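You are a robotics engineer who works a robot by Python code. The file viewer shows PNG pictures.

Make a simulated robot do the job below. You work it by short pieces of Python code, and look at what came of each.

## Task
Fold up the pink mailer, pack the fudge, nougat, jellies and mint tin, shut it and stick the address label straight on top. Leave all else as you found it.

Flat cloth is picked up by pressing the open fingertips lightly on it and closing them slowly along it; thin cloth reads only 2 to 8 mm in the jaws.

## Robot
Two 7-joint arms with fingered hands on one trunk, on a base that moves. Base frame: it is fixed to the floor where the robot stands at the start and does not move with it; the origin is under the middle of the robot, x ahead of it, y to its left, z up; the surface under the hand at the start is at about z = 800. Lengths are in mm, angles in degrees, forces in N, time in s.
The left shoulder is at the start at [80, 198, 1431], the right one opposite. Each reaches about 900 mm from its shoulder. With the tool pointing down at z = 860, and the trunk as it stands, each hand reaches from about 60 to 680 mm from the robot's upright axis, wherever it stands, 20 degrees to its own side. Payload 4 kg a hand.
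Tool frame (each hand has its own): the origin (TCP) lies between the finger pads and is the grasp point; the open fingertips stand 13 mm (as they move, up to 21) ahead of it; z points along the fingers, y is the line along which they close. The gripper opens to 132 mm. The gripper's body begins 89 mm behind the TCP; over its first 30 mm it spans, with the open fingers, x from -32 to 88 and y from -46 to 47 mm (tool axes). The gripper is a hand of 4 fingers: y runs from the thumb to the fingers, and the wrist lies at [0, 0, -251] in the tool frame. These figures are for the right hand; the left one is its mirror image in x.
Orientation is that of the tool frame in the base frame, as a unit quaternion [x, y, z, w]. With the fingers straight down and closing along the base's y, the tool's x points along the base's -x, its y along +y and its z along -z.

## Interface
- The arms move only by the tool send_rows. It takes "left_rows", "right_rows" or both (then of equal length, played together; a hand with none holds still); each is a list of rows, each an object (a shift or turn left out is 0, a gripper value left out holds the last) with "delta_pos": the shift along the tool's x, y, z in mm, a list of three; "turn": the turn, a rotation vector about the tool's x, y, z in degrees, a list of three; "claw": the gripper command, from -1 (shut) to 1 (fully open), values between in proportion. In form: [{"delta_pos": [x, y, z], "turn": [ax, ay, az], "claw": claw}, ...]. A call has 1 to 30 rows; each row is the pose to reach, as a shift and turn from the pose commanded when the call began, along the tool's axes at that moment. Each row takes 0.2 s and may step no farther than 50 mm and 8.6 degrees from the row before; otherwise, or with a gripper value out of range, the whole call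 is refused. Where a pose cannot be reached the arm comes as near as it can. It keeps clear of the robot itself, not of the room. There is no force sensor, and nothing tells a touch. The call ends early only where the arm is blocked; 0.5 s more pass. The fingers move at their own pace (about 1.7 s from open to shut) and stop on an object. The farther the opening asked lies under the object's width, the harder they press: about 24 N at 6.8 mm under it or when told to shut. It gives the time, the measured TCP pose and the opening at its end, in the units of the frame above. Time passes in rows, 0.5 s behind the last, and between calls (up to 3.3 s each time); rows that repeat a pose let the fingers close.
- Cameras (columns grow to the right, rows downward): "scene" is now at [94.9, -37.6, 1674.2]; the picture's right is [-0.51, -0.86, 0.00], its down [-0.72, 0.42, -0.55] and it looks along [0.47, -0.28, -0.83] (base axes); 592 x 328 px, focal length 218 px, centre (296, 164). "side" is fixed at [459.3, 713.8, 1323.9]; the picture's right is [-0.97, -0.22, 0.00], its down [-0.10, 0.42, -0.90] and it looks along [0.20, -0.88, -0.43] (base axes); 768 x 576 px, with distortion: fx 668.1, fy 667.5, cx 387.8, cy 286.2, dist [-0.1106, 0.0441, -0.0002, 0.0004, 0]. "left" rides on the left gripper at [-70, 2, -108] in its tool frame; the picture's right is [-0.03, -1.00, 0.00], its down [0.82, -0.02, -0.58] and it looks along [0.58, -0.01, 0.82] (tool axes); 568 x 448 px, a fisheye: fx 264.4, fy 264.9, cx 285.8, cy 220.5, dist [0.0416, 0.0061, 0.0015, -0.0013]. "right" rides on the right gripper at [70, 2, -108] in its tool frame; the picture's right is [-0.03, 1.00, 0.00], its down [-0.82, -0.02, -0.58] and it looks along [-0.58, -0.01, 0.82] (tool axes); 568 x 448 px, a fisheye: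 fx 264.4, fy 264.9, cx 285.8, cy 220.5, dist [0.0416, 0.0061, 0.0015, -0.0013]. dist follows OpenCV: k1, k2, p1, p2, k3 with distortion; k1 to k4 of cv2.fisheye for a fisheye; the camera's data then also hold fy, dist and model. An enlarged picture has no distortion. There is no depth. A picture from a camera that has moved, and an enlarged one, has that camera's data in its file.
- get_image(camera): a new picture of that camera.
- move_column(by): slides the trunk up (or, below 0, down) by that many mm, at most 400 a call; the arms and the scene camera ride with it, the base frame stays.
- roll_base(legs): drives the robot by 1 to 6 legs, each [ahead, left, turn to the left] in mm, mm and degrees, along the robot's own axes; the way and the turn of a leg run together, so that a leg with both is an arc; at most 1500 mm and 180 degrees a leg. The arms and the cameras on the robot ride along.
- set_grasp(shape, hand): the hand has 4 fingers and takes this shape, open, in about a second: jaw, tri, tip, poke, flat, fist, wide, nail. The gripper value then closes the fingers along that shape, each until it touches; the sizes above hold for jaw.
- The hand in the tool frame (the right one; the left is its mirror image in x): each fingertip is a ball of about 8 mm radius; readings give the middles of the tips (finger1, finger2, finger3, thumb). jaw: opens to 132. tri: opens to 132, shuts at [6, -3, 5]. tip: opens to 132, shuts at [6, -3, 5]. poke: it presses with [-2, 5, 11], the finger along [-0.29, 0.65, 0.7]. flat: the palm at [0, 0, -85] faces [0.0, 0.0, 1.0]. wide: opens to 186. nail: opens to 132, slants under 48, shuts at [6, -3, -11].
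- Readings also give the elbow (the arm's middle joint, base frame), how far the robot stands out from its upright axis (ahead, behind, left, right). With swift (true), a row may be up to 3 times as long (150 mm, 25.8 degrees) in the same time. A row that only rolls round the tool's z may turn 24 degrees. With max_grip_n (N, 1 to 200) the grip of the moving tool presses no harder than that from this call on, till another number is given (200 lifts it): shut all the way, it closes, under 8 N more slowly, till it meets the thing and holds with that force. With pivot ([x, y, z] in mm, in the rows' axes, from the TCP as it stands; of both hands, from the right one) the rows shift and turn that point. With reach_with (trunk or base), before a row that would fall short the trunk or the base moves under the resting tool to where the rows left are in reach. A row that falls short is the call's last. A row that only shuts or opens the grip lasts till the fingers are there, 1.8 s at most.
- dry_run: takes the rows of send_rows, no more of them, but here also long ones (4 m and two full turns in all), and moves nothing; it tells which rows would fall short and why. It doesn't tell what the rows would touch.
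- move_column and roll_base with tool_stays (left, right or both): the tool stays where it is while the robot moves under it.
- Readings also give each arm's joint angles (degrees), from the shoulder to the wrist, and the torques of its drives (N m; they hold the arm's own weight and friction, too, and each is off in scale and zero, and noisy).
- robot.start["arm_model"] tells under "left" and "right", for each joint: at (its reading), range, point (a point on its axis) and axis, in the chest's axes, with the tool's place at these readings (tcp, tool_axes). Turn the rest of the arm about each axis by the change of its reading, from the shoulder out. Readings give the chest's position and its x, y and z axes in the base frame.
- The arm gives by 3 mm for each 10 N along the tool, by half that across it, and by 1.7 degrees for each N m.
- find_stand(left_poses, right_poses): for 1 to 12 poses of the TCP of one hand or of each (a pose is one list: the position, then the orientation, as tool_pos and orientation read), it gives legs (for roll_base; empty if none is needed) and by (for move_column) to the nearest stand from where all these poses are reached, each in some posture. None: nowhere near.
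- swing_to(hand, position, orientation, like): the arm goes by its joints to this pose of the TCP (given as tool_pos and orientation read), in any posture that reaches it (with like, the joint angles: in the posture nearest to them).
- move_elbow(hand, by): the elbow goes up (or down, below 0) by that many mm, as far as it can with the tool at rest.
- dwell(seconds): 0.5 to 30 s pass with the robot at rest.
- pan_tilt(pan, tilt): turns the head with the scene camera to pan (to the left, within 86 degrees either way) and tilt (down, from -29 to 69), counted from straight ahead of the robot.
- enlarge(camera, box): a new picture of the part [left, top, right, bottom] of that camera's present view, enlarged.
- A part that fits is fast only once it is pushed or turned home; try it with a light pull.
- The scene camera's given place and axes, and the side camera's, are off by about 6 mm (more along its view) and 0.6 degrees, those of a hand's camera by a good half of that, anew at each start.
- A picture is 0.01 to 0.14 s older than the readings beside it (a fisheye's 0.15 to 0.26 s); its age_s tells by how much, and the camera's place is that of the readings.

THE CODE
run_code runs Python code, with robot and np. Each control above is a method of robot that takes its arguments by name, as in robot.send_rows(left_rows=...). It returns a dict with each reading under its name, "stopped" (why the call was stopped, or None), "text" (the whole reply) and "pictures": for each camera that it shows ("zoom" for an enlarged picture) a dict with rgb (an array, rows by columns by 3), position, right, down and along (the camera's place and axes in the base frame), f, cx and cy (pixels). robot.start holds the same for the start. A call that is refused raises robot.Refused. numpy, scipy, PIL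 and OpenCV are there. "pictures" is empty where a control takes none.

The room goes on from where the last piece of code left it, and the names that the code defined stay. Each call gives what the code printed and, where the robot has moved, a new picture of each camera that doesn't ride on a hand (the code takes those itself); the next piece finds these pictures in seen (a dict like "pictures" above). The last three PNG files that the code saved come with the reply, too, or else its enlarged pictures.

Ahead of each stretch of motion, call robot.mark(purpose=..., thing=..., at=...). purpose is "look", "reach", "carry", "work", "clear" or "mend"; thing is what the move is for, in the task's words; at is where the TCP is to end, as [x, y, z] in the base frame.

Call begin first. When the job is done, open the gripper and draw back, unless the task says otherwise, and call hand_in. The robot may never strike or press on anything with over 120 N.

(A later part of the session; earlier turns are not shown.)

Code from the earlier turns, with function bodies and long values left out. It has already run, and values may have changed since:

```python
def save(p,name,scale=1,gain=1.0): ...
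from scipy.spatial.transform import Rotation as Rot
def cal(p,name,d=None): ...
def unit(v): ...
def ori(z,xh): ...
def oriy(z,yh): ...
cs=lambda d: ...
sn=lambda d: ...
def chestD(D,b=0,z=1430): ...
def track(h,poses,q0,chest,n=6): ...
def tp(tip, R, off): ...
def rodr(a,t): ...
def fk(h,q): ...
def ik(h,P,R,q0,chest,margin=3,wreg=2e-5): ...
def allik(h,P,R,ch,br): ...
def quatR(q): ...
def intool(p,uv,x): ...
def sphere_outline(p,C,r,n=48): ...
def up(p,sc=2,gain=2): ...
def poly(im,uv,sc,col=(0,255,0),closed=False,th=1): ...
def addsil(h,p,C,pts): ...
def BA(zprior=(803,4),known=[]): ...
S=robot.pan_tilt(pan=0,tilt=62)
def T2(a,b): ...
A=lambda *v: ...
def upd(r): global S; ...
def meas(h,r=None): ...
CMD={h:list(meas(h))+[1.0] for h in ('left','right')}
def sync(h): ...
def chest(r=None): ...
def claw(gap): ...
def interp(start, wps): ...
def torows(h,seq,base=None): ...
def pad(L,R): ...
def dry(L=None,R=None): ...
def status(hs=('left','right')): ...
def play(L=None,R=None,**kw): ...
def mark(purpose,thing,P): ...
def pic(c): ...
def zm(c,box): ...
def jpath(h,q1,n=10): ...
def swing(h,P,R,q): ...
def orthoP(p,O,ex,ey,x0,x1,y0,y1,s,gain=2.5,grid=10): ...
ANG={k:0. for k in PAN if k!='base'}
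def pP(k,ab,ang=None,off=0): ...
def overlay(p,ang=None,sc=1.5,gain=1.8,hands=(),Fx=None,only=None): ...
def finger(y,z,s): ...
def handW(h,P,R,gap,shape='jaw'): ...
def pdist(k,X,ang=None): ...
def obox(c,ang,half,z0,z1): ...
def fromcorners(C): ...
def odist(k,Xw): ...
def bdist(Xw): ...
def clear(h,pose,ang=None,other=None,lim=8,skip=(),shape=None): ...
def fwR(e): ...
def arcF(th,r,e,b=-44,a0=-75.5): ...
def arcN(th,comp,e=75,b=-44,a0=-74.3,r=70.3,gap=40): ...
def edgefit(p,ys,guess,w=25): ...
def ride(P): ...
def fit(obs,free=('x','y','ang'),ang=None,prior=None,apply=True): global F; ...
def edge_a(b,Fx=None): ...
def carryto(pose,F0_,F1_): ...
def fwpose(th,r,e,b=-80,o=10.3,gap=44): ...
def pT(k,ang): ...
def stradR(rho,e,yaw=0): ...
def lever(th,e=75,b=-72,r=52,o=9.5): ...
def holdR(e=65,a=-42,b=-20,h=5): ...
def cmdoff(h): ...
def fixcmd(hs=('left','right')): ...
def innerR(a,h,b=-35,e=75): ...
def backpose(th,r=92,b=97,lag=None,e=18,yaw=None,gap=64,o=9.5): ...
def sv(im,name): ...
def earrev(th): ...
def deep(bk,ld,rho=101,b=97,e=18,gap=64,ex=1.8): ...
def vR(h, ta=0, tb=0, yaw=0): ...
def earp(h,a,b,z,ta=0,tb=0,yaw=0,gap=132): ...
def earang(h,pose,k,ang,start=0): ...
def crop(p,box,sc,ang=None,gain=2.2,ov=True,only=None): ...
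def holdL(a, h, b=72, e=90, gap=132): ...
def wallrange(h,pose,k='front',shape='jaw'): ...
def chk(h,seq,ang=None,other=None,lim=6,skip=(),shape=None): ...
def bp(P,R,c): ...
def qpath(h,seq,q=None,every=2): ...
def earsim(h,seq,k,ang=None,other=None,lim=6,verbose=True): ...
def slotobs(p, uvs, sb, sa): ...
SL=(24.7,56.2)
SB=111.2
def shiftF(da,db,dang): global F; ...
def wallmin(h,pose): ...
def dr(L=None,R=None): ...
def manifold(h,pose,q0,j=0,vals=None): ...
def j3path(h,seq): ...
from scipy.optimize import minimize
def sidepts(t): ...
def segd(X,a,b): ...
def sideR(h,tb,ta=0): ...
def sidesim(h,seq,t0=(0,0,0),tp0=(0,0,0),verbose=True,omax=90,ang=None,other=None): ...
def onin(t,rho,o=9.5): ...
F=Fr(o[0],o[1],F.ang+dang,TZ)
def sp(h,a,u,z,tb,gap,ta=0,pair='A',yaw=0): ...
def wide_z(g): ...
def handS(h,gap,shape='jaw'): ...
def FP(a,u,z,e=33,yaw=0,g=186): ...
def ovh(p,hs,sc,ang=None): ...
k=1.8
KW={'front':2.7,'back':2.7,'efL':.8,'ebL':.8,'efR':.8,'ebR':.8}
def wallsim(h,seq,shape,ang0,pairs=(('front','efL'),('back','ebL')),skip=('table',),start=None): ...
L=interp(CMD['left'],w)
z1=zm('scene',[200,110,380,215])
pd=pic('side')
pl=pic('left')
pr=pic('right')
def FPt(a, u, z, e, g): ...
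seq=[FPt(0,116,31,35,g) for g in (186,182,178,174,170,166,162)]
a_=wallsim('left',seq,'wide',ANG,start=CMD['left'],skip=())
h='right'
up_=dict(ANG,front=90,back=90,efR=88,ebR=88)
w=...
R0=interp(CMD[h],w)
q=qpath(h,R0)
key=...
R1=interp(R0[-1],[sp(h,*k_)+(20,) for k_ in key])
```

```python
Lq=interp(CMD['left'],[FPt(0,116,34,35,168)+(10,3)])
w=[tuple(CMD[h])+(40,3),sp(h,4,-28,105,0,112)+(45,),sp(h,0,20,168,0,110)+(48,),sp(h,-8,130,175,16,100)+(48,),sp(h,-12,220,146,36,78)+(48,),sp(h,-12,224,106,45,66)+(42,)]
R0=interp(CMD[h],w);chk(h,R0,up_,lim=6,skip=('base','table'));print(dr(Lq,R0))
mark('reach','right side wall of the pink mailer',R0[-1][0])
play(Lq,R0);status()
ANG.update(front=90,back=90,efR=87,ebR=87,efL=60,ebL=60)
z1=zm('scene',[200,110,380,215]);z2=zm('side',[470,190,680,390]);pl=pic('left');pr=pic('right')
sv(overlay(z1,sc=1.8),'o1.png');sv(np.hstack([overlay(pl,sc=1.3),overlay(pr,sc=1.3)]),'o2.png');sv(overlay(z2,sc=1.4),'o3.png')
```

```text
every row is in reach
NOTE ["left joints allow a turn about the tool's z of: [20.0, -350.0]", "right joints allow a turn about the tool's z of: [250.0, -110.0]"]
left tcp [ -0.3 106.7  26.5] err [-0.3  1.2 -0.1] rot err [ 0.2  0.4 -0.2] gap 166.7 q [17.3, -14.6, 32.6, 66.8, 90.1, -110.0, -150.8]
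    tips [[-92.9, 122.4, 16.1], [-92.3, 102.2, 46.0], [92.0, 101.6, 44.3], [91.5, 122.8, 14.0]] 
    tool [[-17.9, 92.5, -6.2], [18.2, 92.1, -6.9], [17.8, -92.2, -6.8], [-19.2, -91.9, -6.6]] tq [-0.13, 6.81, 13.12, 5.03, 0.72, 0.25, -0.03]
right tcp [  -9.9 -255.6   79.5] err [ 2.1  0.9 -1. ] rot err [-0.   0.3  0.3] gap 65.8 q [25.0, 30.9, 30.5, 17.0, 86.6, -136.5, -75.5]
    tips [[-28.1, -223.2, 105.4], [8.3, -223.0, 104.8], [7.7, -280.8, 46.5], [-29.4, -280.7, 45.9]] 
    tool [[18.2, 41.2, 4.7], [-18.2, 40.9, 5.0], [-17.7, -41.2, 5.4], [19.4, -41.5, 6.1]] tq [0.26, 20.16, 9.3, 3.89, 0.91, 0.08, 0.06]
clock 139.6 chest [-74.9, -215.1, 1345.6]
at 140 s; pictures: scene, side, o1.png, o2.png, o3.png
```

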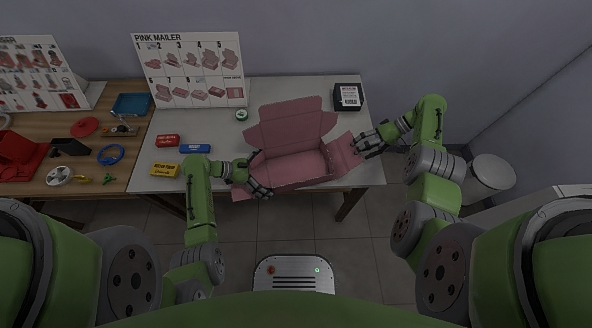

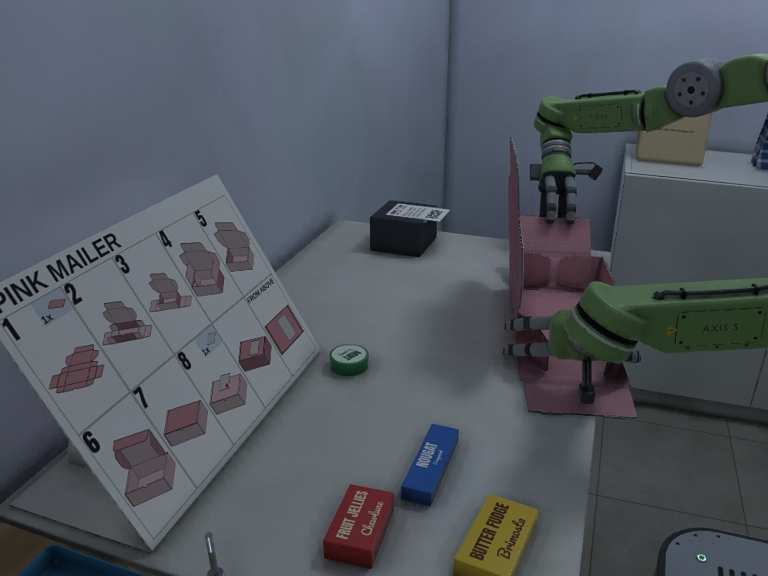

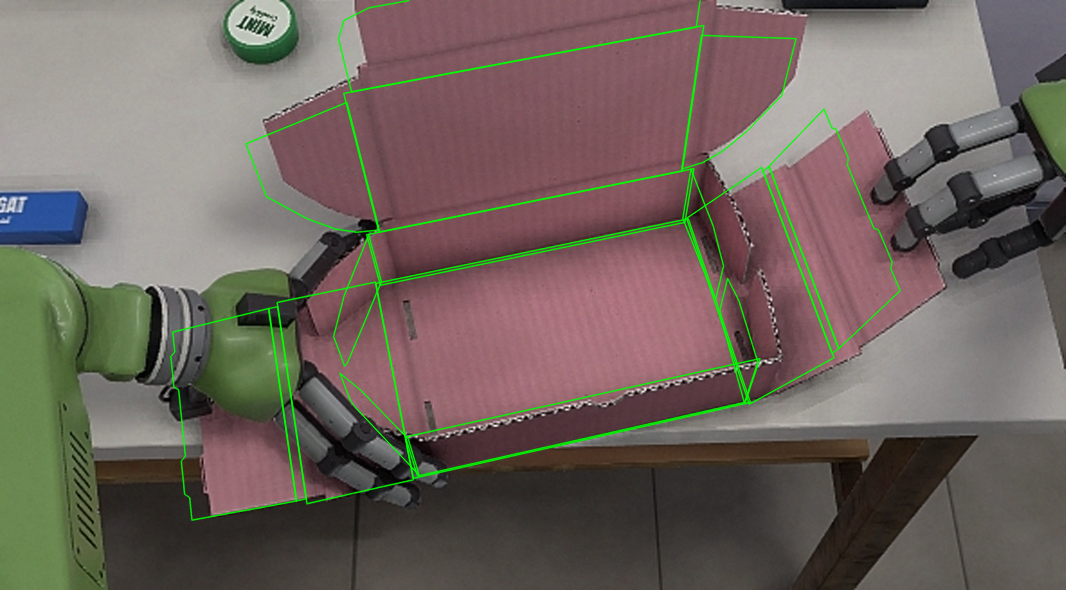

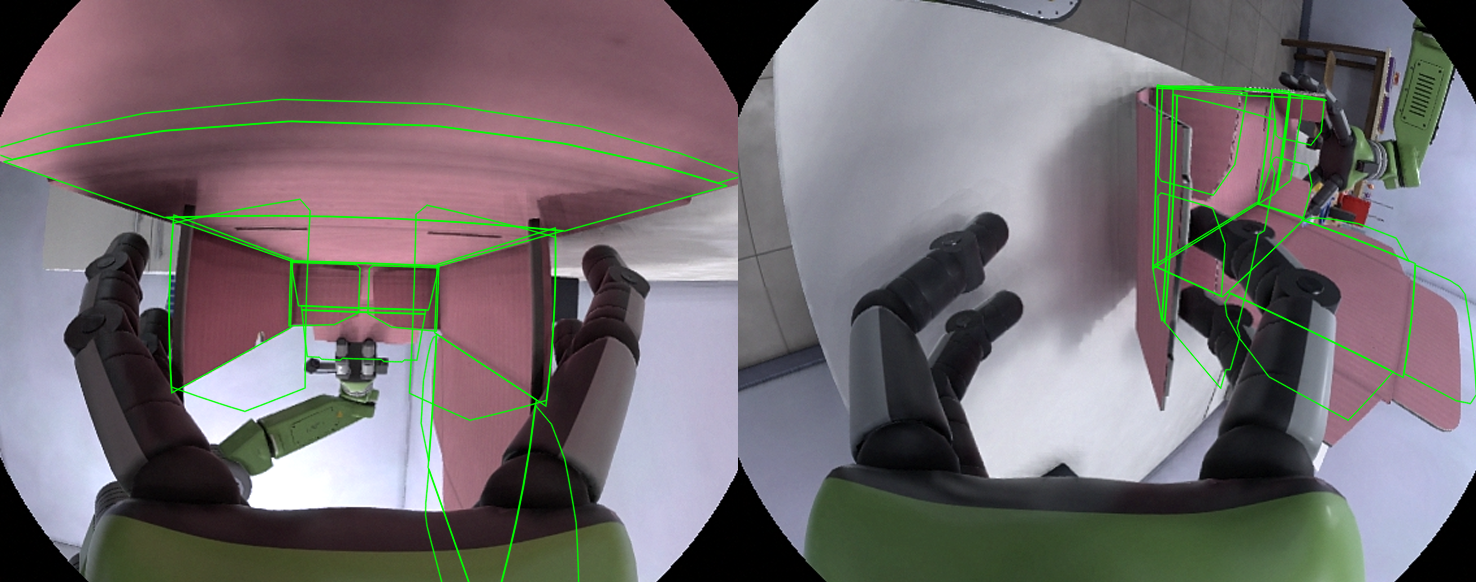

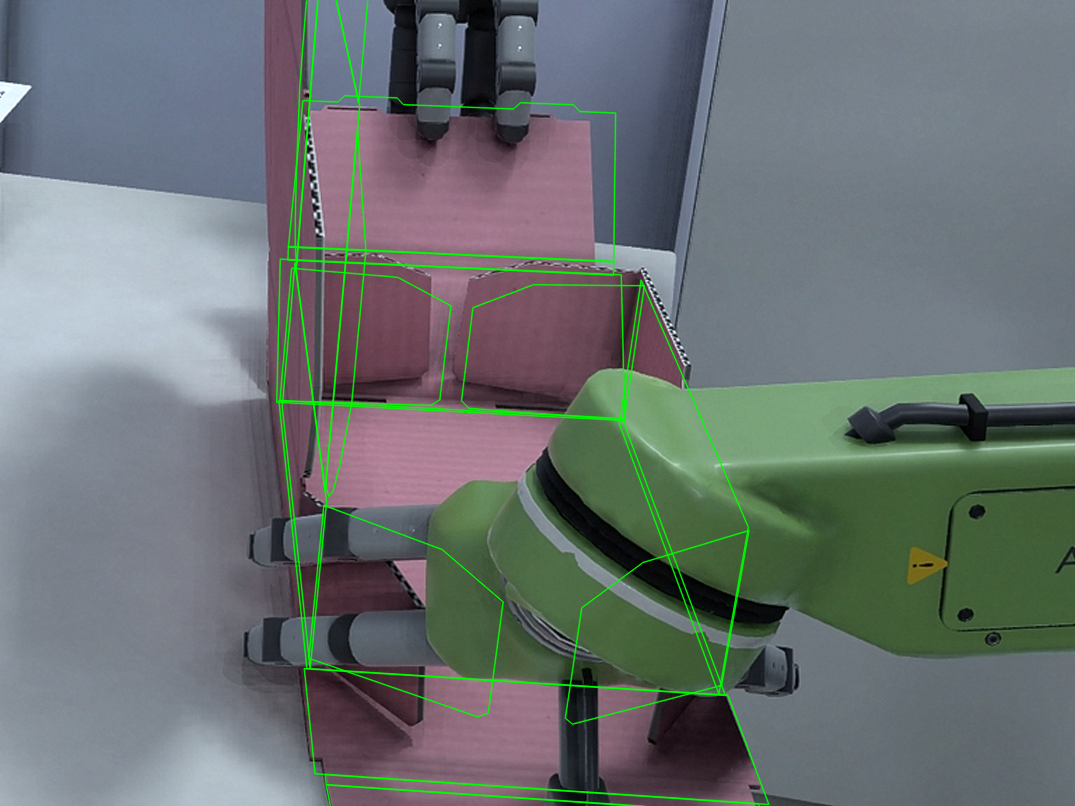

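```python
shiftF(2,-14,0);ANG.update(front=85,back=85,efL=35,ebL=35,outR=40)
k=1.8
obs=[(z1,A(406,300)/k,'base',(SL[1],SB)),(z1,A(412,339)/k,'base',(SL[0],SB)),(z1,A(426,401)/k,'base',(-SL[0],SB)),(z1,A(211,515)/k,'inL',(-71,264.5)),
 (z1,A(866,111)/k,'inR',(71,-264.5)),(z1,A(945,287)/k,'inR',(-71,-264.5)),(z1,A(861,352)/k,'outR',(-77.5,-189.5)),(z1,A(781,359)/k,'front',(-147,-115),1.5),(z1,A(707,154)/k,'back',(147,-115),1.5),
 (z1,A(807,14)/k,'flR',(269,-168.5)),(z1,A(264,121)/k,'flL',(269,168.5)),
 (z2,A(311,110)/1.4,'inR',(71,-264.5)),(z2,A(590,122)/1.4,'inR',(-71,-264.5)),(z2,A(431,277)/1.4,'ebR',(129.5,-186.7)),(z2,A(468,280)/1.4,'efR',(-129,-186.7)),(z2,A(644,270)/1.4,'front',(-147,-115),1.5),
 (z2,A(410,741)/1.4,'ebL',(81,186)),(z2,A(652,741)/1.4,'efL',(-81,186),1.5),
 (pl,A(236,229)/1.3,'base',(-SL[1],SB)),(pl,A(307,229)/1.3,'base',(-SL[0],SB)),(pl,A(429,233)/1.3,'base',(SL[0],SB)),(pl,A(500,237)/1.3,'base',(SL[1],SB)),
 (pr,A(1190-738,128)/1.3,'inR',(-71,-264.5),1.5),(pr,A(1163-738,409)/1.3,'inR',(71,-264.5),1.5)]
fit(obs,free=('x','y','ang','front','back','outR','inR','efR','ebR','efL','ebL','lid'));status()
sv(overlay(z1,sc=1.8),'o1.png');sv(np.hstack([ovh(pl,['left'],1.3),overlay(pr,sc=1.3)]),'o2.png');sv(overlay(z2,sc=1.4),'o3.png')
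print(clear('left',meas('left')+(CMD['left'][2],),lim=8),clear('right',meas('right')+(CMD['right'][2],),lim=8))
```

```text
{'x': 401.1, 'y': -292.8, 'ang': 6.1, 'front': 87.4, 'back': 86.3, 'outR': 36.3, 'inR': 6.0, 'efR': 78.2, 'ebR': 78.7, 'efL': 29.4, 'ebL': 27.0, 'lid': -1.3} resid mm [0.7 1.8 1.1 0.3 1.4 2.1 2.3 0.4 2.1 1.1 0.8 9.1 3.1 0.8 2.1 0.4 4.2 2.1
 1.9 1.4 1.6 1.2 1.6 1.9]
left tcp [ -1.3 119.3  26.5] err [-0.3  1.2 -0.1] rot err [ 0.2  0.4 -0.2] gap 166.7 q [17.3, -14.6, 32.6, 66.8, 90.1, -110.0, -150.8]
    tips [[-93.8, 135.3, 16.1], [-93.3, 115.0, 46.0], [91.0, 114.0, 44.3], [90.6, 135.1, 14.0]] 
    tool [[-17.9, 92.5, -6.2], [18.2, 92.1, -6.9], [17.8, -92.2, -6.8], [-19.2, -91.9, -6.6]] tq [-0.13, 6.81, 13.12, 5.03, 0.72, 0.25, -0.03]
right tcp [ -11.9 -243.    79.5] err [ 2.1  0.9 -1. ] rot err [-0.   0.3  0.3] gap 65.8 q [25.0, 30.9, 30.5, 17.0, 86.6, -136.5, -75.5]
    tips [[-30.0, -210.5, 105.4], [6.4, -210.5, 104.8], [5.6, -268.3, 46.5], [-31.5, -268.0, 45.9]] 
    tool [[18.2, 41.2, 4.7], [-18.2, 40.9, 5.0], [-17.7, -41.2, 5.4], [19.4, -41.5, 6.1]] tq [0.26, 20.16, 9.3, 3.89, 0.91, 0.08, 0.06]
clock 139.6 chest [-74.9, -215.1, 1345.6]
{'front': (2.6, '+d'), 'back': (-0.7, '-d'), 'efL': (-0.6, '+m'), 'ebL': (-5.1, '-m'), 'table': (6.3, '-tip')} {'inR': (-0.1, '+tip')}
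at 140 s; pictures: o1.png, o2.png, o3.png
```

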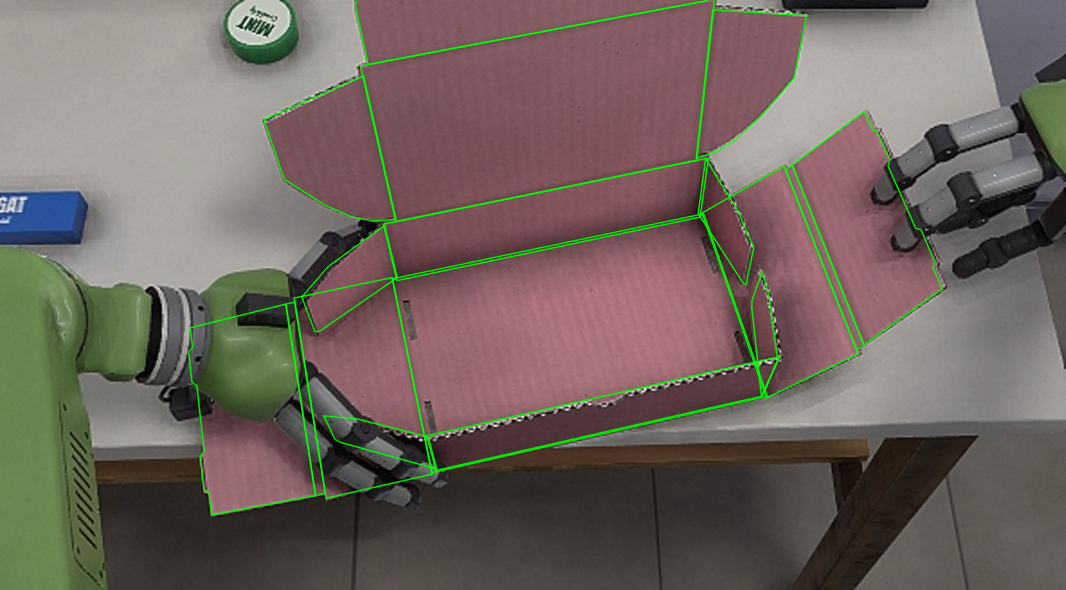

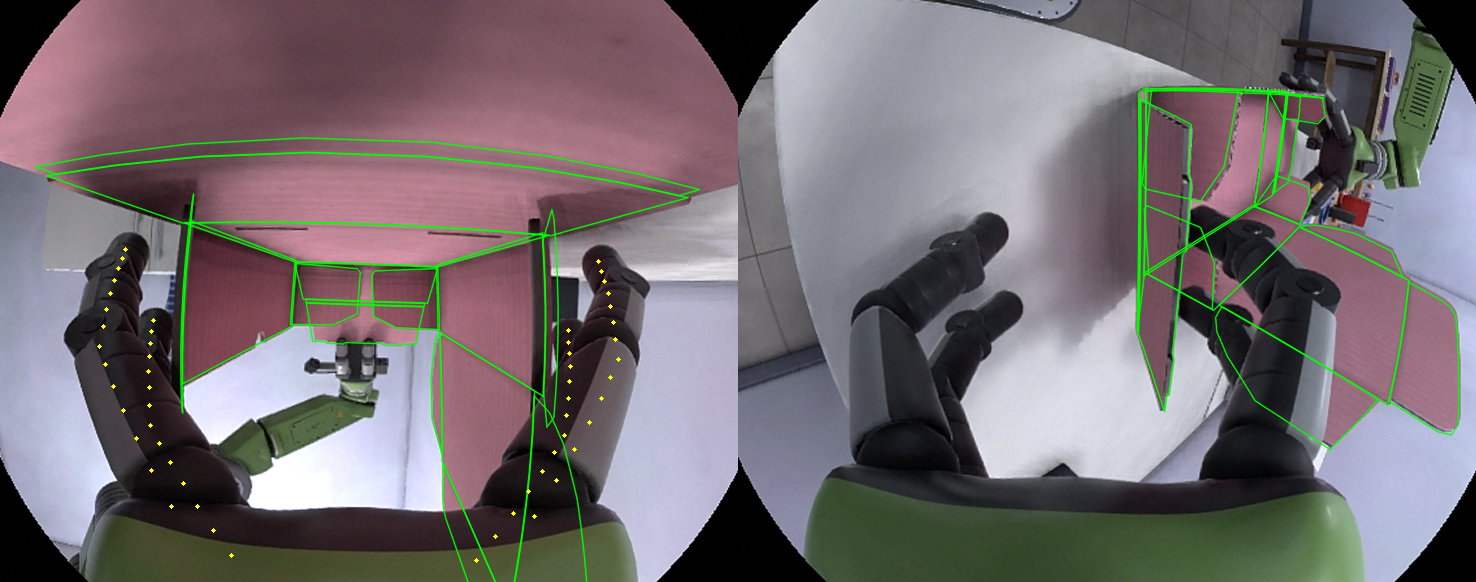

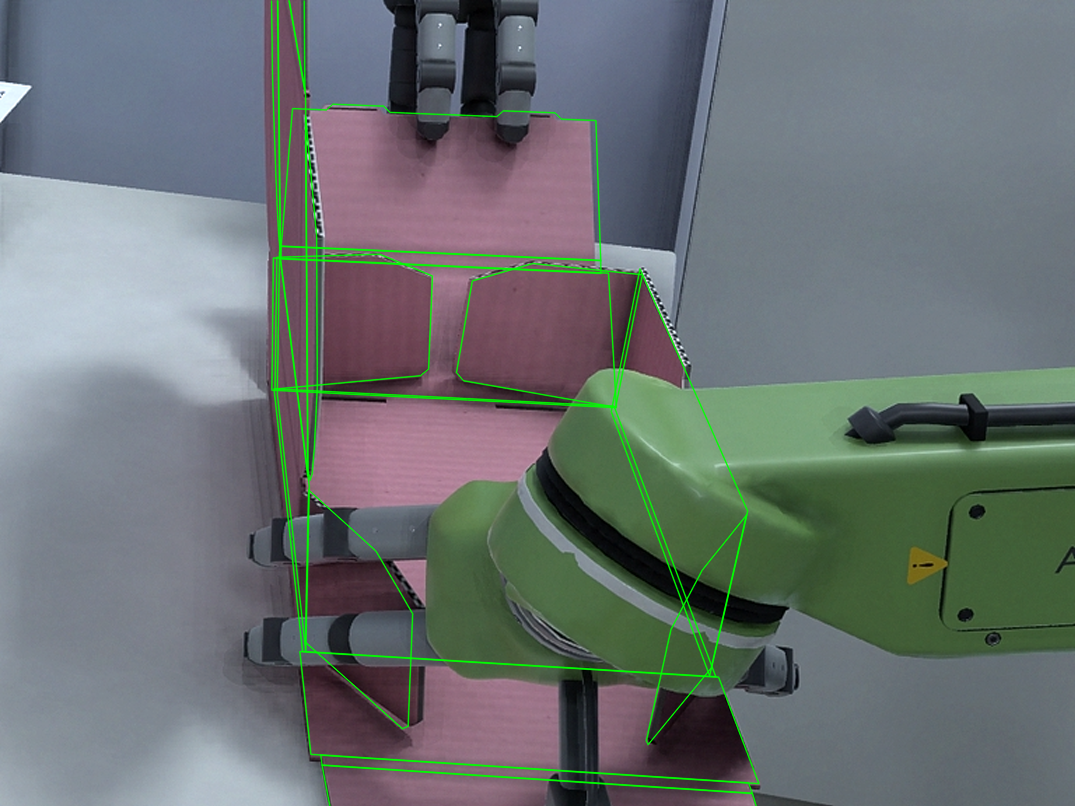

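```python
ANG.update(rimR=9,inR=8)
def rollp(h,W,a=-8,rho=43,hB=None,uB=127.6,sq=0,yaw=0):
    b_=(W-90)/2;Aa=onin((90,b_,b_),rho,9.5-sq);hB=np.interp(W,[140,180,270],[54,46,30]) if hB is None else hB
    d=A(uB-sq-Aa[0],Aa[1]-hB);return sp(h,a,Aa[0],Aa[1],np.degrees(np.arctan2(d[1],d[0])),max(0,np.linalg.norm(d)-16),yaw=yaw)
for W in (140,160,180,200,220,240,255,270):
    p=rollp('right',W);print(W,F.l(p[0]).round(),round((p[2]+1)*66),Rot.from_matrix(F.R.T@p[1]@vR('right').T).as_rotvec(degrees=True).round())
h='right'
w=[sp(h,-12,212,130,38,66)+(30,),sp(h,-12,243,126,30,66)+(32,),sp(h,-12,246,92,30,66)+(35,)]
R0=interp(CMD[h],w);chk(h,R0,dict(ANG,outR=38,rimR=11,inR=10),lim=8)
w=[sp(h,-10,208,86,36,66)+(20,),sp(h,-10,172,104,42,64)+(20,),sp(h,-10,135,114,46,60)+(20,),sp(h,-10,104,115,52,54)+(20,),rollp(h,145,-10)+(12,),rollp(h,158,-10)+(12,)]
R1=interp(R0[-1],w);qpath(h,R0+R1);print(dr(None,R0+R1))
res,pl_=sidesim(h,[R0[-1]]+R1,t0=(38,10,10),tp0=(55,15,15),omax=91)
```

```text
140 [  -8. -112.   87.] 55 [57.  0.  0.]
160 [  -8. -106.   79.] 56 [46.  0. -0.]
180 [  -8. -102.   71.] 54 [36.  0.  0.]
200 [  -8. -100.   61.] 49 [26.  0. -0.]
220 [  -8. -102.   52.] 41 [17.  0. -0.]
240 [  -8. -106.   44.] 30 [ 9. -0. -0.]
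255 [  -8. -110.   39.] 20 [ 3.  0. -0.]
270 [  -8. -115.   35.] 10 [0. 0. 0.]
right q min [  12.    4.   37.   20.   75. -141.  -75.] max [  24.   23.   54.   26.   97. -132.  -65.] end [  12.    4.   54.   26.   91. -132.  -65.] worst 0.0
every row is in reach
0 [37. 10. 10.] world 58.0 [] {} table 43.0 B [ -12. -317.   51.]
1 [37. 10. 10.] world 58.0 [] {} table 38.6 B [ -11. -303.   47.]
2 [37. 10. 10.] world 58.0 [] {} table 34.2 B [ -11. -289.   42.]
3 [40. 12. 12.] world 63.0 [(np.str_('+m'), 'in', 76, 0.0)] {} table 29.8 B [ -10. -274.   38.]
4 [44. 13. 13.] world 70.0 [(np.str_('+d'), 'in', 50, 0.1), (np.str_('+d'), 'in', 57, 0.4), (np.str_('+m'), 'in', 73, 0.0), (np.str_('+tip'), 'in', 42, -0.0)] {} table 34.0 B [ -10. -260.   42.]
5 [49. 15. 15.] world 79.0 [(np.str_('+tip'), 'in', 40, 0.0)] {} table 38.2 B [ -10. -246.   46.]
6 [55. 17. 16.] world 88.0 [(np.str_('+tip'), 'in', 40, 0.0)] {} table 42.5 B [ -10. -231.   50.]
7 [60. 20. 18.] world 98.0 [(np.str_('+tip'), 'in', 38, 0.0)] {} table 45.4 B [ -10. -217.   53.]
8 [64. 22. 21.] world 107.0 [(np.str_('+tip'), 'in', 38, 0.0)] {} table 48.3 B [ -10. -202.   56.]
9 [68. 25. 23.] world 117.0 [(np.str_('+tip'), 'in', 41, 0.0)] {} table 51.3 B [ -10. -188.   59.]
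10 [72. 29. 27.] world 129.0 [(np.str_('+tip'), 'in', 43, 0.0)] {} table 51.5 B [ -10. -167.   59.]
11 [74. 34. 32.] world 140.0 [(np.str_('+tip'), 'in', 50, -0.0)] {} table 51.8 B [ -10. -147.   60.]
12 [80. 34. 31.] world 145.0 [(np.str_('+tip'), 'in', 48, 0.0), (np.str_('-tip'), 'out', 58, 0.0)] {'efR': (2.0, '-tip'), 'ebR': (-0.9, '-tip')} table 48.4 B [ -10. -137.   56.]
13 [90. 29. 26.] world 145.0 [(np.str_('+tip'), 'in', 44, 0.0), (np.str_('-tip'), 'out', 52, -0.0)] {'efR': (-7.5, '-tip'), 'ebR': (-6.9, '-tip')} table 45.0 B [ -10. -128.   53.]
14 [90. 36. 33.] world 158.0 [(np.str_('+tip'), 'in', 44, 0.0), (np.str_('-tip'), 'out', 50, 0.0)] {'efR': (-7.5, '-tip'), 'ebR': (-7.1, '-tip')} table 42.4 B [ -10. -128.   50.]
at 140 s; pictures: scene, side
```

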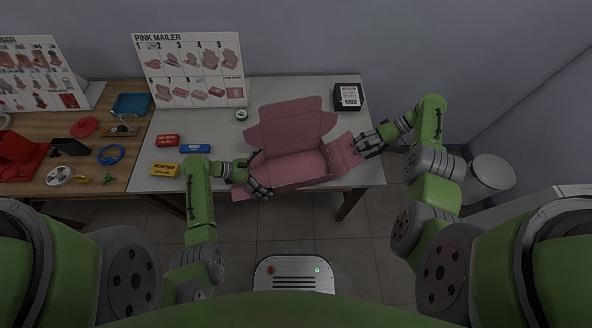

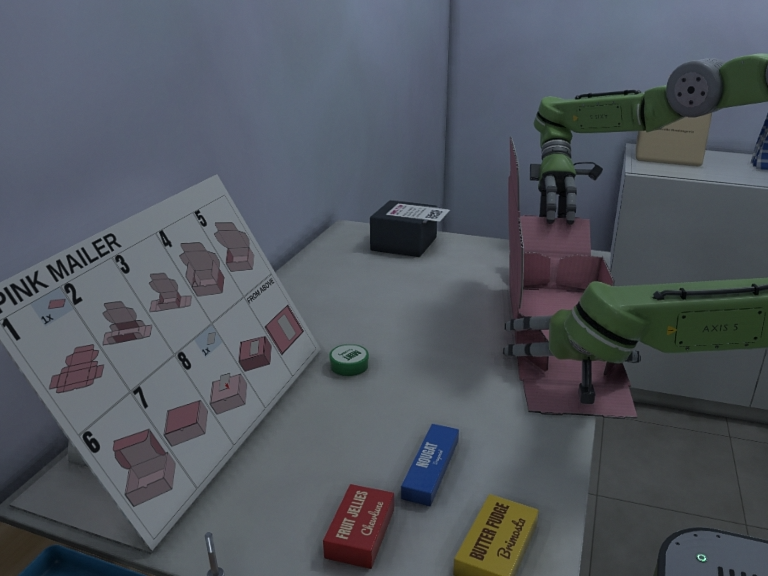

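```python
w=[sp(h,-6,208,86,36,66)+(20,),sp(h,-5,172,104,42,64)+(20,),sp(h,-4,135,114,46,60)+(20,),sp(h,-4,104,115,52,54)+(20,),rollp(h,145,-4)+(12,),rollp(h,158,-4)+(12,)]
R0=interp(CMD[h],[sp(h,-11,212,130,38,66)+(30,),sp(h,-9,243,126,30,66)+(32,),sp(h,-7,246,92,30,66)+(35,)])
R1=interp(R0[-1],w)
mark('work','right side wall of the pink mailer',R1[-1][0])
play(None,R0+R1);status()
ANG.update(outR=90,rimR=35,inR=33,efR=90,ebR=90)
def look(sb=[200,110,380,215],db=[470,190,680,390],hs=('left','right')):
    global z1,z2,pl,pr
    z1=zm('scene',sb);z2=zm('side',db);pl=pic('left');pr=pic('right')
    sv(overlay(z1,sc=1.8),'o1.png');sv(np.hstack([overlay(pl,sc=1.3),overlay(pr,sc=1.3)]),'o2.png');sv(overlay(z2,sc=1.4),'o3.png')
look()
```

```text
NOTE ["right joints allow a turn about the tool's z of: [250.0, -120.0]"]
left tcp [ -1.6 119.6  26.2] err [-0.6  1.5 -0.4] rot err [ 0.1  0.3 -0.2] gap 166.5 q [17.4, -14.8, 33.3, 66.0, 90.2, -109.9, -151.1]
    tips [[-94.0, 135.5, 15.7], [-93.9, 115.0, 43.7], [90.7, 114.4, 44.1], [90.4, 135.5, 13.7]] 
    tool [[-17.9, 92.5, -6.2], [16.9, 92.4, -5.5], [17.8, -92.2, -6.8], [-19.2, -91.9, -6.6]] tq [-1.26, 7.23, 12.72, 5.16, 0.68, 0.47, -0.02]
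right tcp [  -4.7 -105.    82.6] err [-0.7  1.4  2.3] rot err [ 0.4  0.1 -0.1] gap 57.2 q [12.2, 6.3, 51.1, 26.8, 91.3, -131.8, -64.1]
    tips [[-23.2, -75.1, 106.3], [13.2, -74.9, 106.5], [12.4, -126.1, 53.7], [-23.5, -125.8, 52.2]] 
    tool [[18.6, 37.7, 5.9], [-17.8, 38.1, 5.9], [-17.2, -35.5, 4.2], [18.7, -36.4, 5.4]] tq [-0.1, 14.11, 8.31, 3.48, 0.5, 0.03, 0.07]
clock 143.7 chest [-76.5, -214.2, 1346.6]
at 144 s; pictures: scene, side, o1.png, o2.png, o3.png
```

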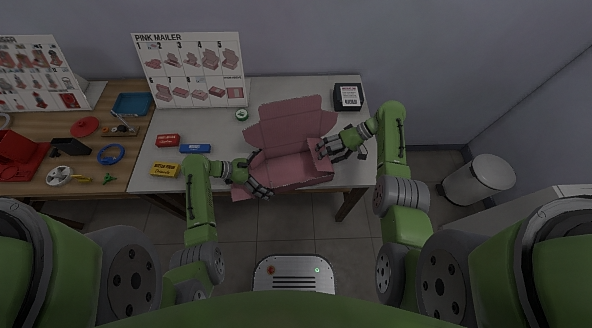

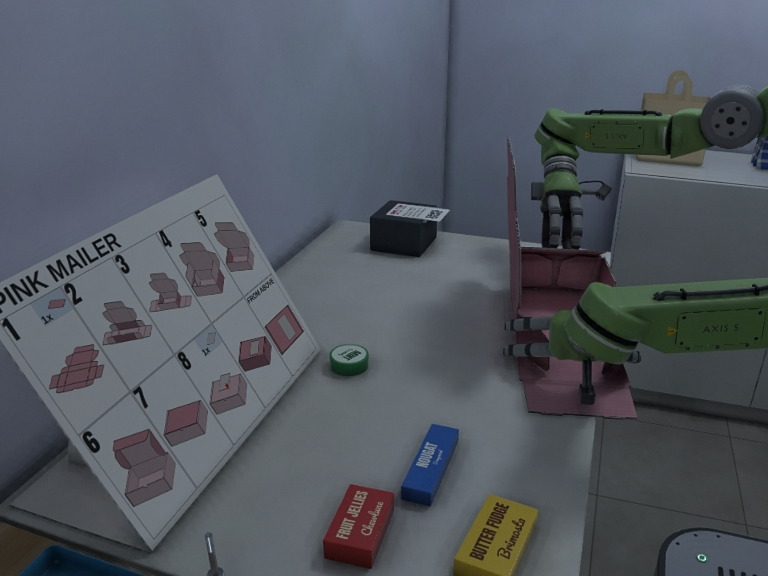

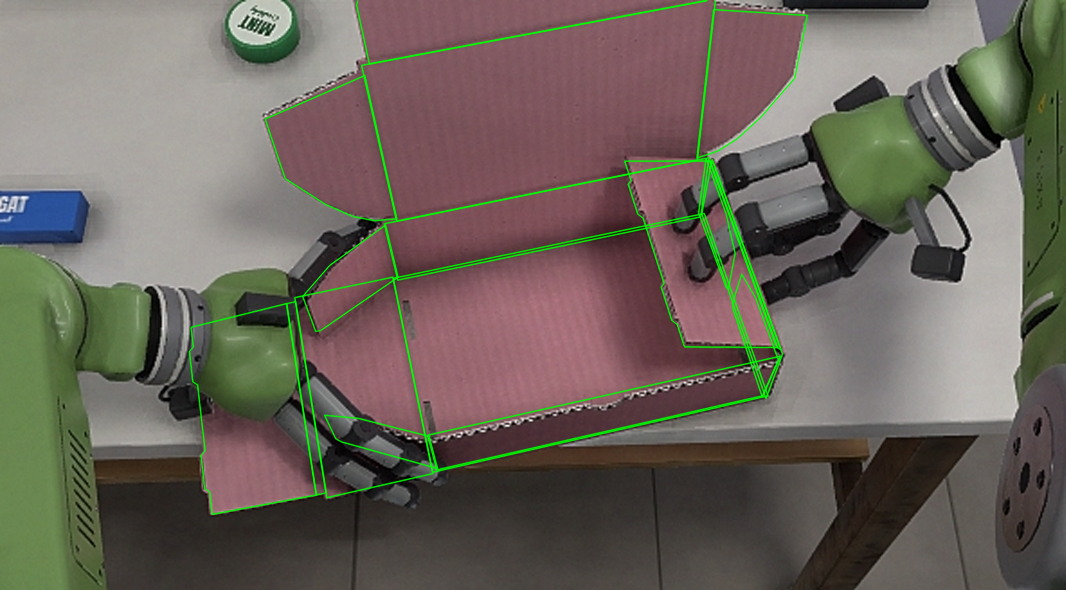

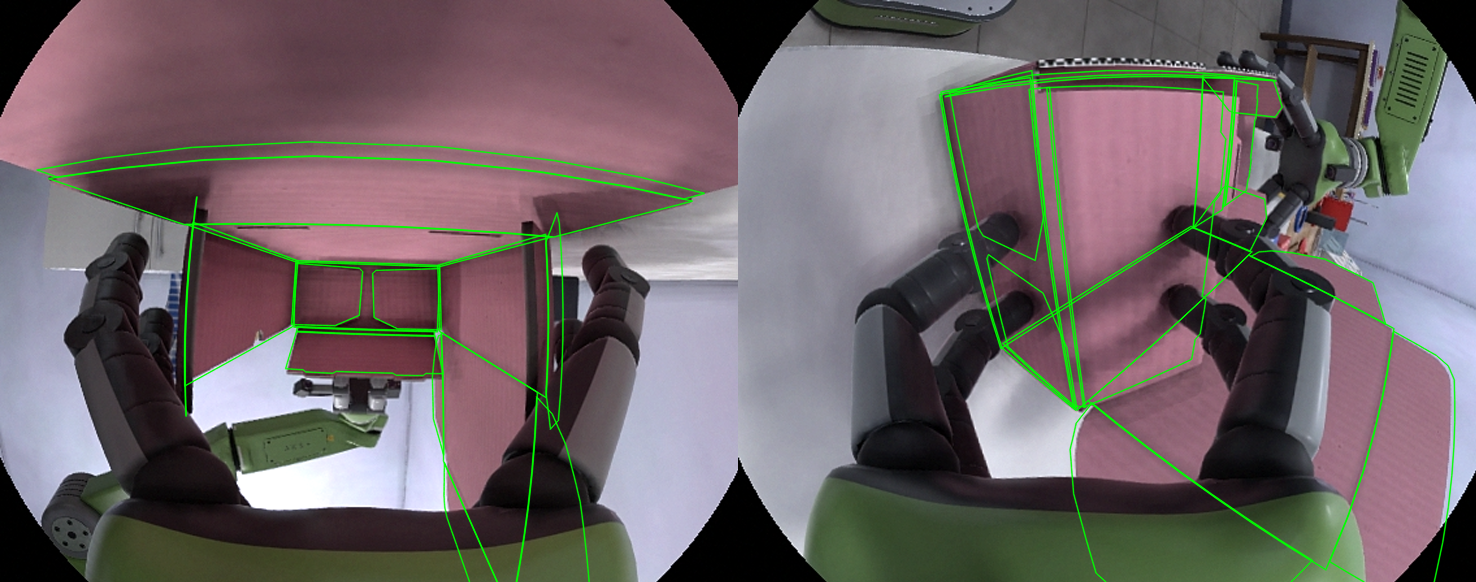

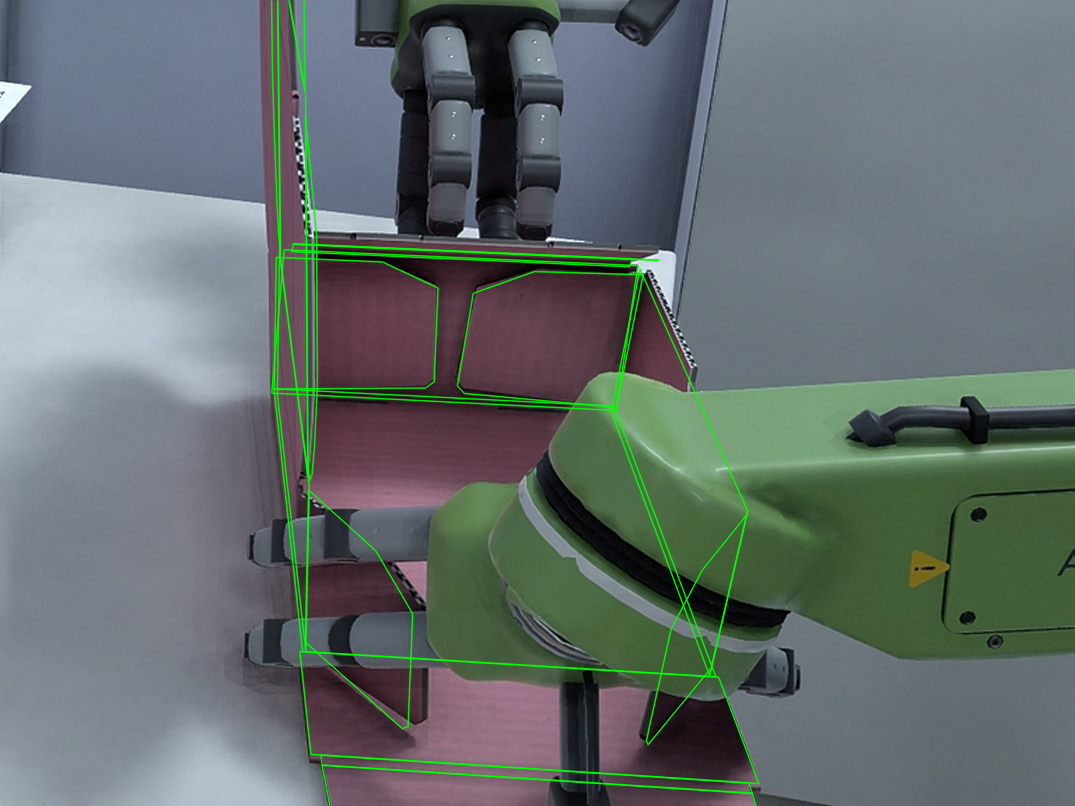

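```python
def rp(W,sq=0,dz=-1.5,a=-4,hh='right'):
    p=rollp(hh,W,a,sq=sq);return (p[0]+A(0,0,dz),p[1],p[2])
R1=interp(CMD[h],[rp(W)+(12,) for W in (172,186,200,214,228,240,251,260,267)]+[rp(270,3.5)+(12,3)])
print([round((p[2]+1)*66) for p in R1],dr(None,R1))
mark('work','right inner wall of the pink mailer',R1[-1][0])
play(None,R1,max_grip_n=20);status();print(S['text'][-400:])
ANG.update(outR=90,rimR=90,inR=90,front=85,back=85)
look()
z3=zm('left',[205,180,365,290]);save(z3,'o4.png',1.6,2.5)
```

```text
[56, 53, 49, 44, 37, 30, 23, 17, 12, 9, 6, 3] every row is in reach
NOTE ["right joints allow a turn about the tool's z of: [230.0, -120.0]"]
left tcp [ -1.5 119.5  26.1] err [-0.5  1.4 -0.5] rot err [ 0.1  0.3 -0.2] gap 167.3 q [17.3, -14.8, 33.3, 66.0, 90.0, -109.8, -151.1]
    tips [[-93.9, 135.4, 15.6], [-93.8, 114.8, 43.6], [90.8, 114.3, 44.0], [90.5, 135.4, 13.6]] 
    tool [[-17.9, 92.5, -6.2], [16.9, 92.4, -5.5], [17.8, -92.2, -6.8], [-19.2, -91.9, -6.6]] tq [-0.09, 7.19, 13.21, 5.3, 0.64, 0.33, -0.02]
right tcp [  -3.6 -111.8   35.9] err [0.4 3.  2.4] rot err [ 0.2  0.2 -0. ] gap 26.4 q [-9.3, -7.1, 53.9, 49.0, 39.9, -118.0, -54.5]
    tips [[-21.9, -94.7, 32.7], [14.6, -95.2, 32.8], [14.7, -128.4, 33.0], [-22.5, -129.3, 32.9]] 
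    tool [[18.3, 17.1, 3.3], [-18.2, 16.6, 3.1], [-18.3, -16.6, 2.8], [18.9, -17.5, 3.0]] tq [0.87, 10.51, 7.81, 3.4, -0.53, -0.24, -0.02]
clock 146.7 chest [-76.9, -213.8, 1346.6]
24, -0.02]
right_elbow: [101.6, -415.4, 1090.5]
right joints allow a turn about the tool's z of: [230.0, -120.0]
trunk travel left (down, up): [-759.0, 81.0]
robot x, y, heading: [-77.3, -211.1, -7.5]
stands out: [570.0, 275.0, 349.0, 275.0]
chest position: [-76.9, -213.8, 1346.6]
chest axes: [[0.9914, -0.1307, -0.0012], [0.1307, 0.9914, -0.0007], [0.0012, 0.0005, 1.0]]
head pan, tilt: [0.1, 61.9]
at 147 s; pictures: scene, side, o2.png, o3.png, o4.png
```

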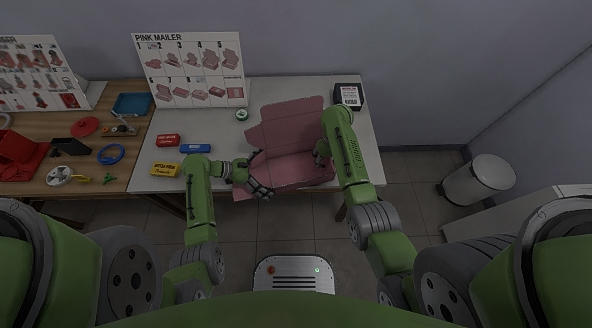

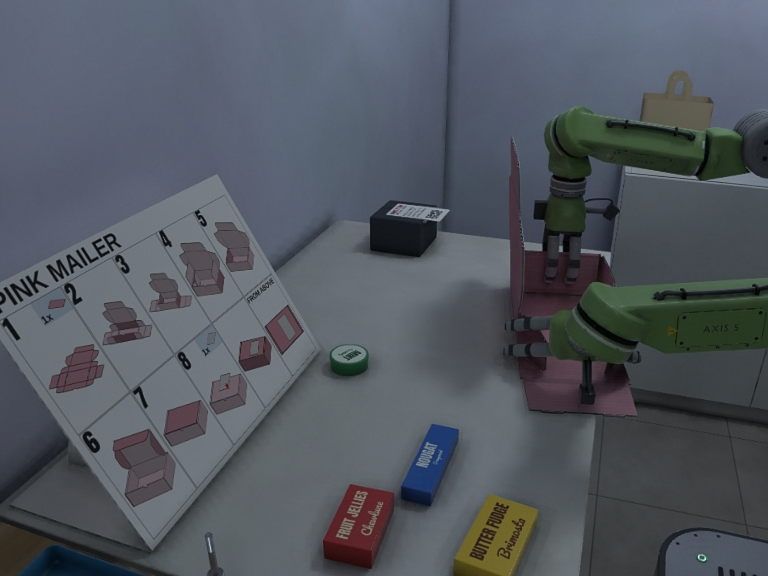

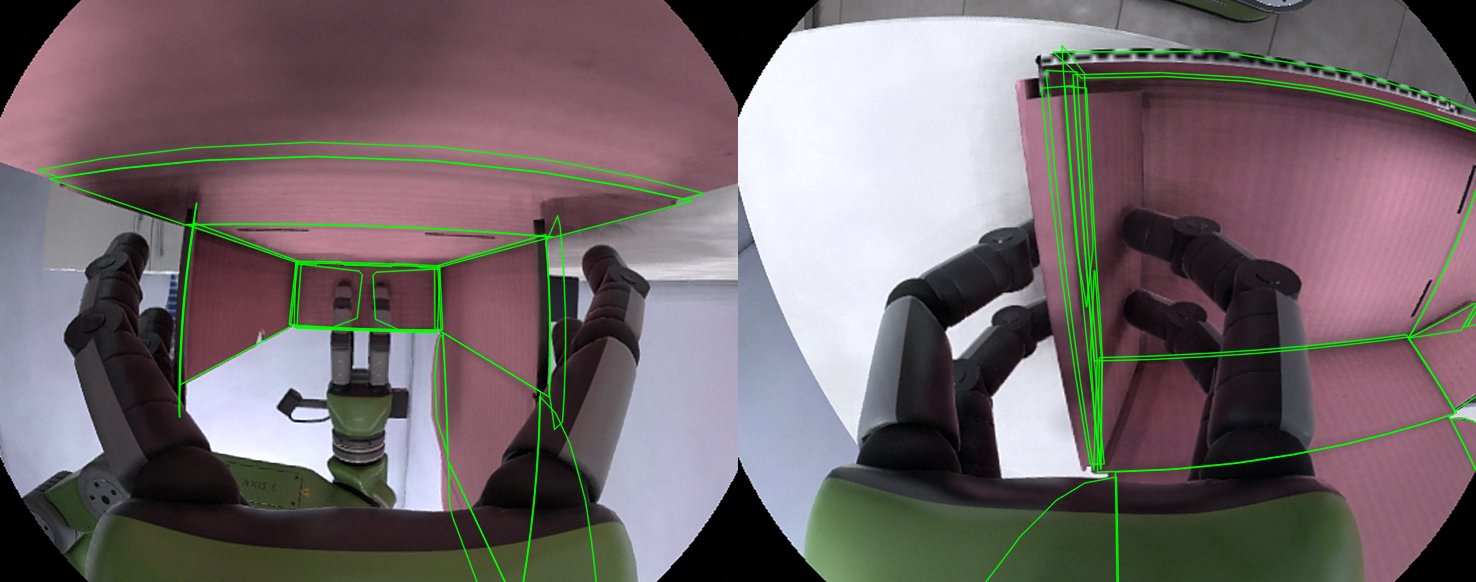

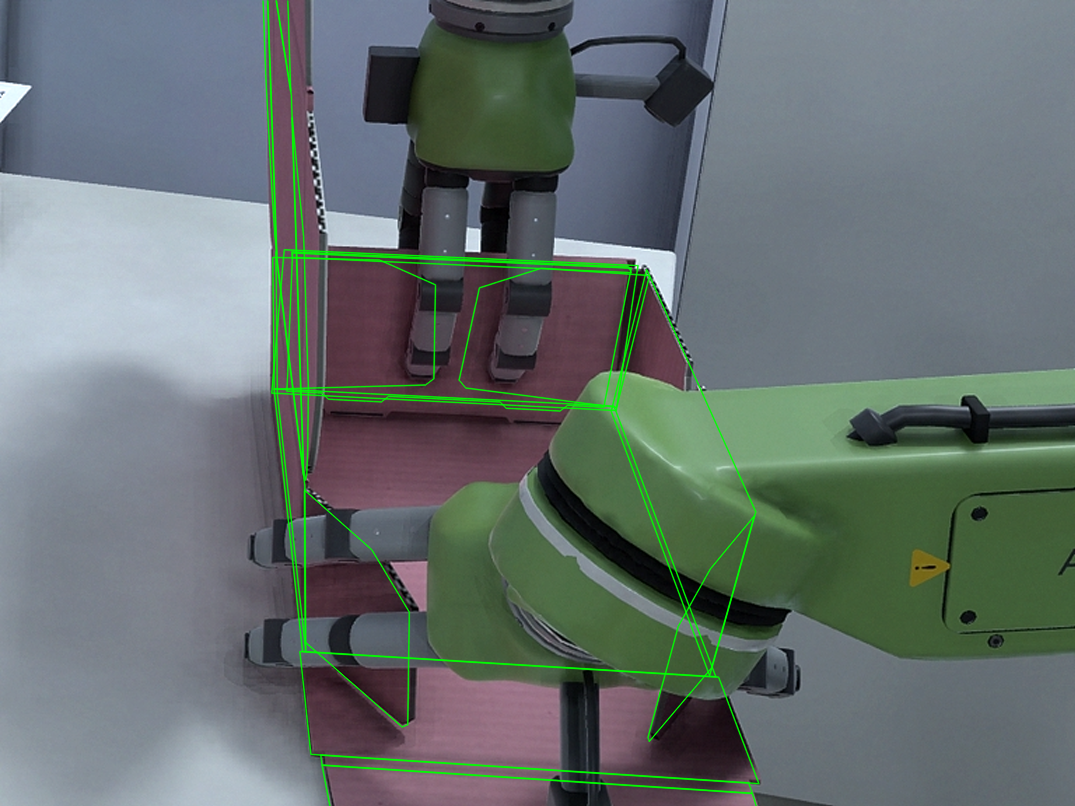

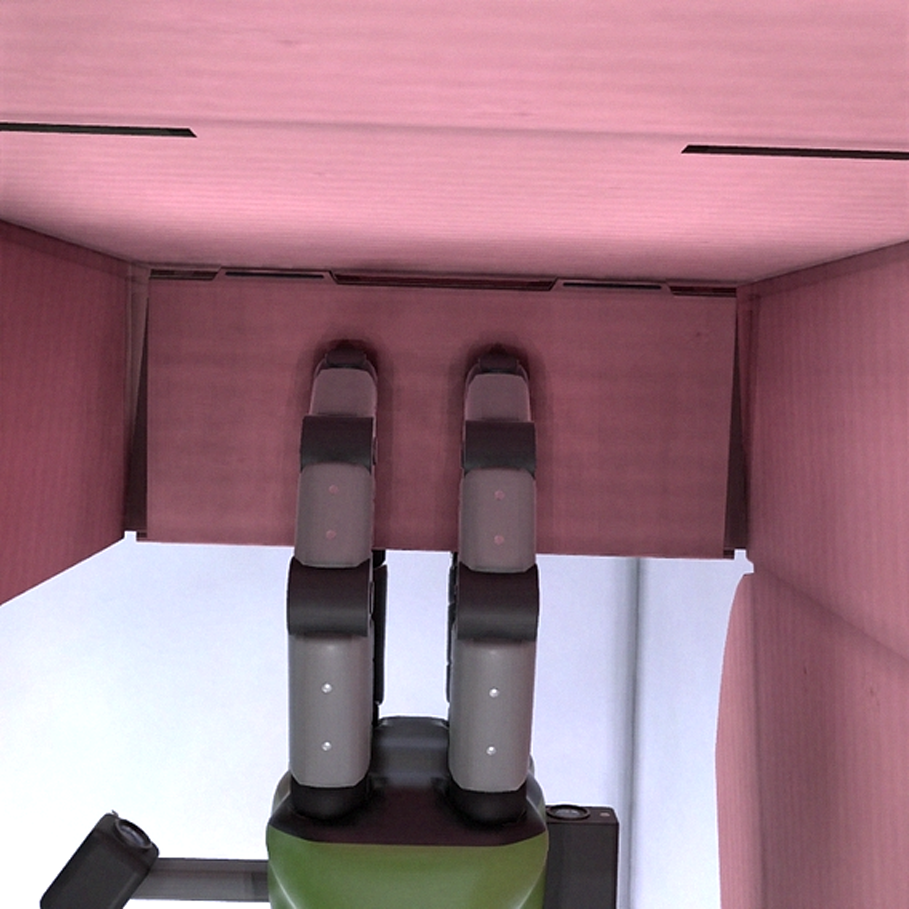

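```python
z4=zm('right',[190,20,330,130]);z5=zm('side',[500,240,620,330]);z6=zm('right',[200,200,380,380])
save(z4,'o1.png',1.7,2.2);save(z5,'o2.png',1.5,2.2);save(z6,'o3.png',1.5,2.2)
```

```text
at 147 s; pictures: o1.png, o2.png, o3.png
```

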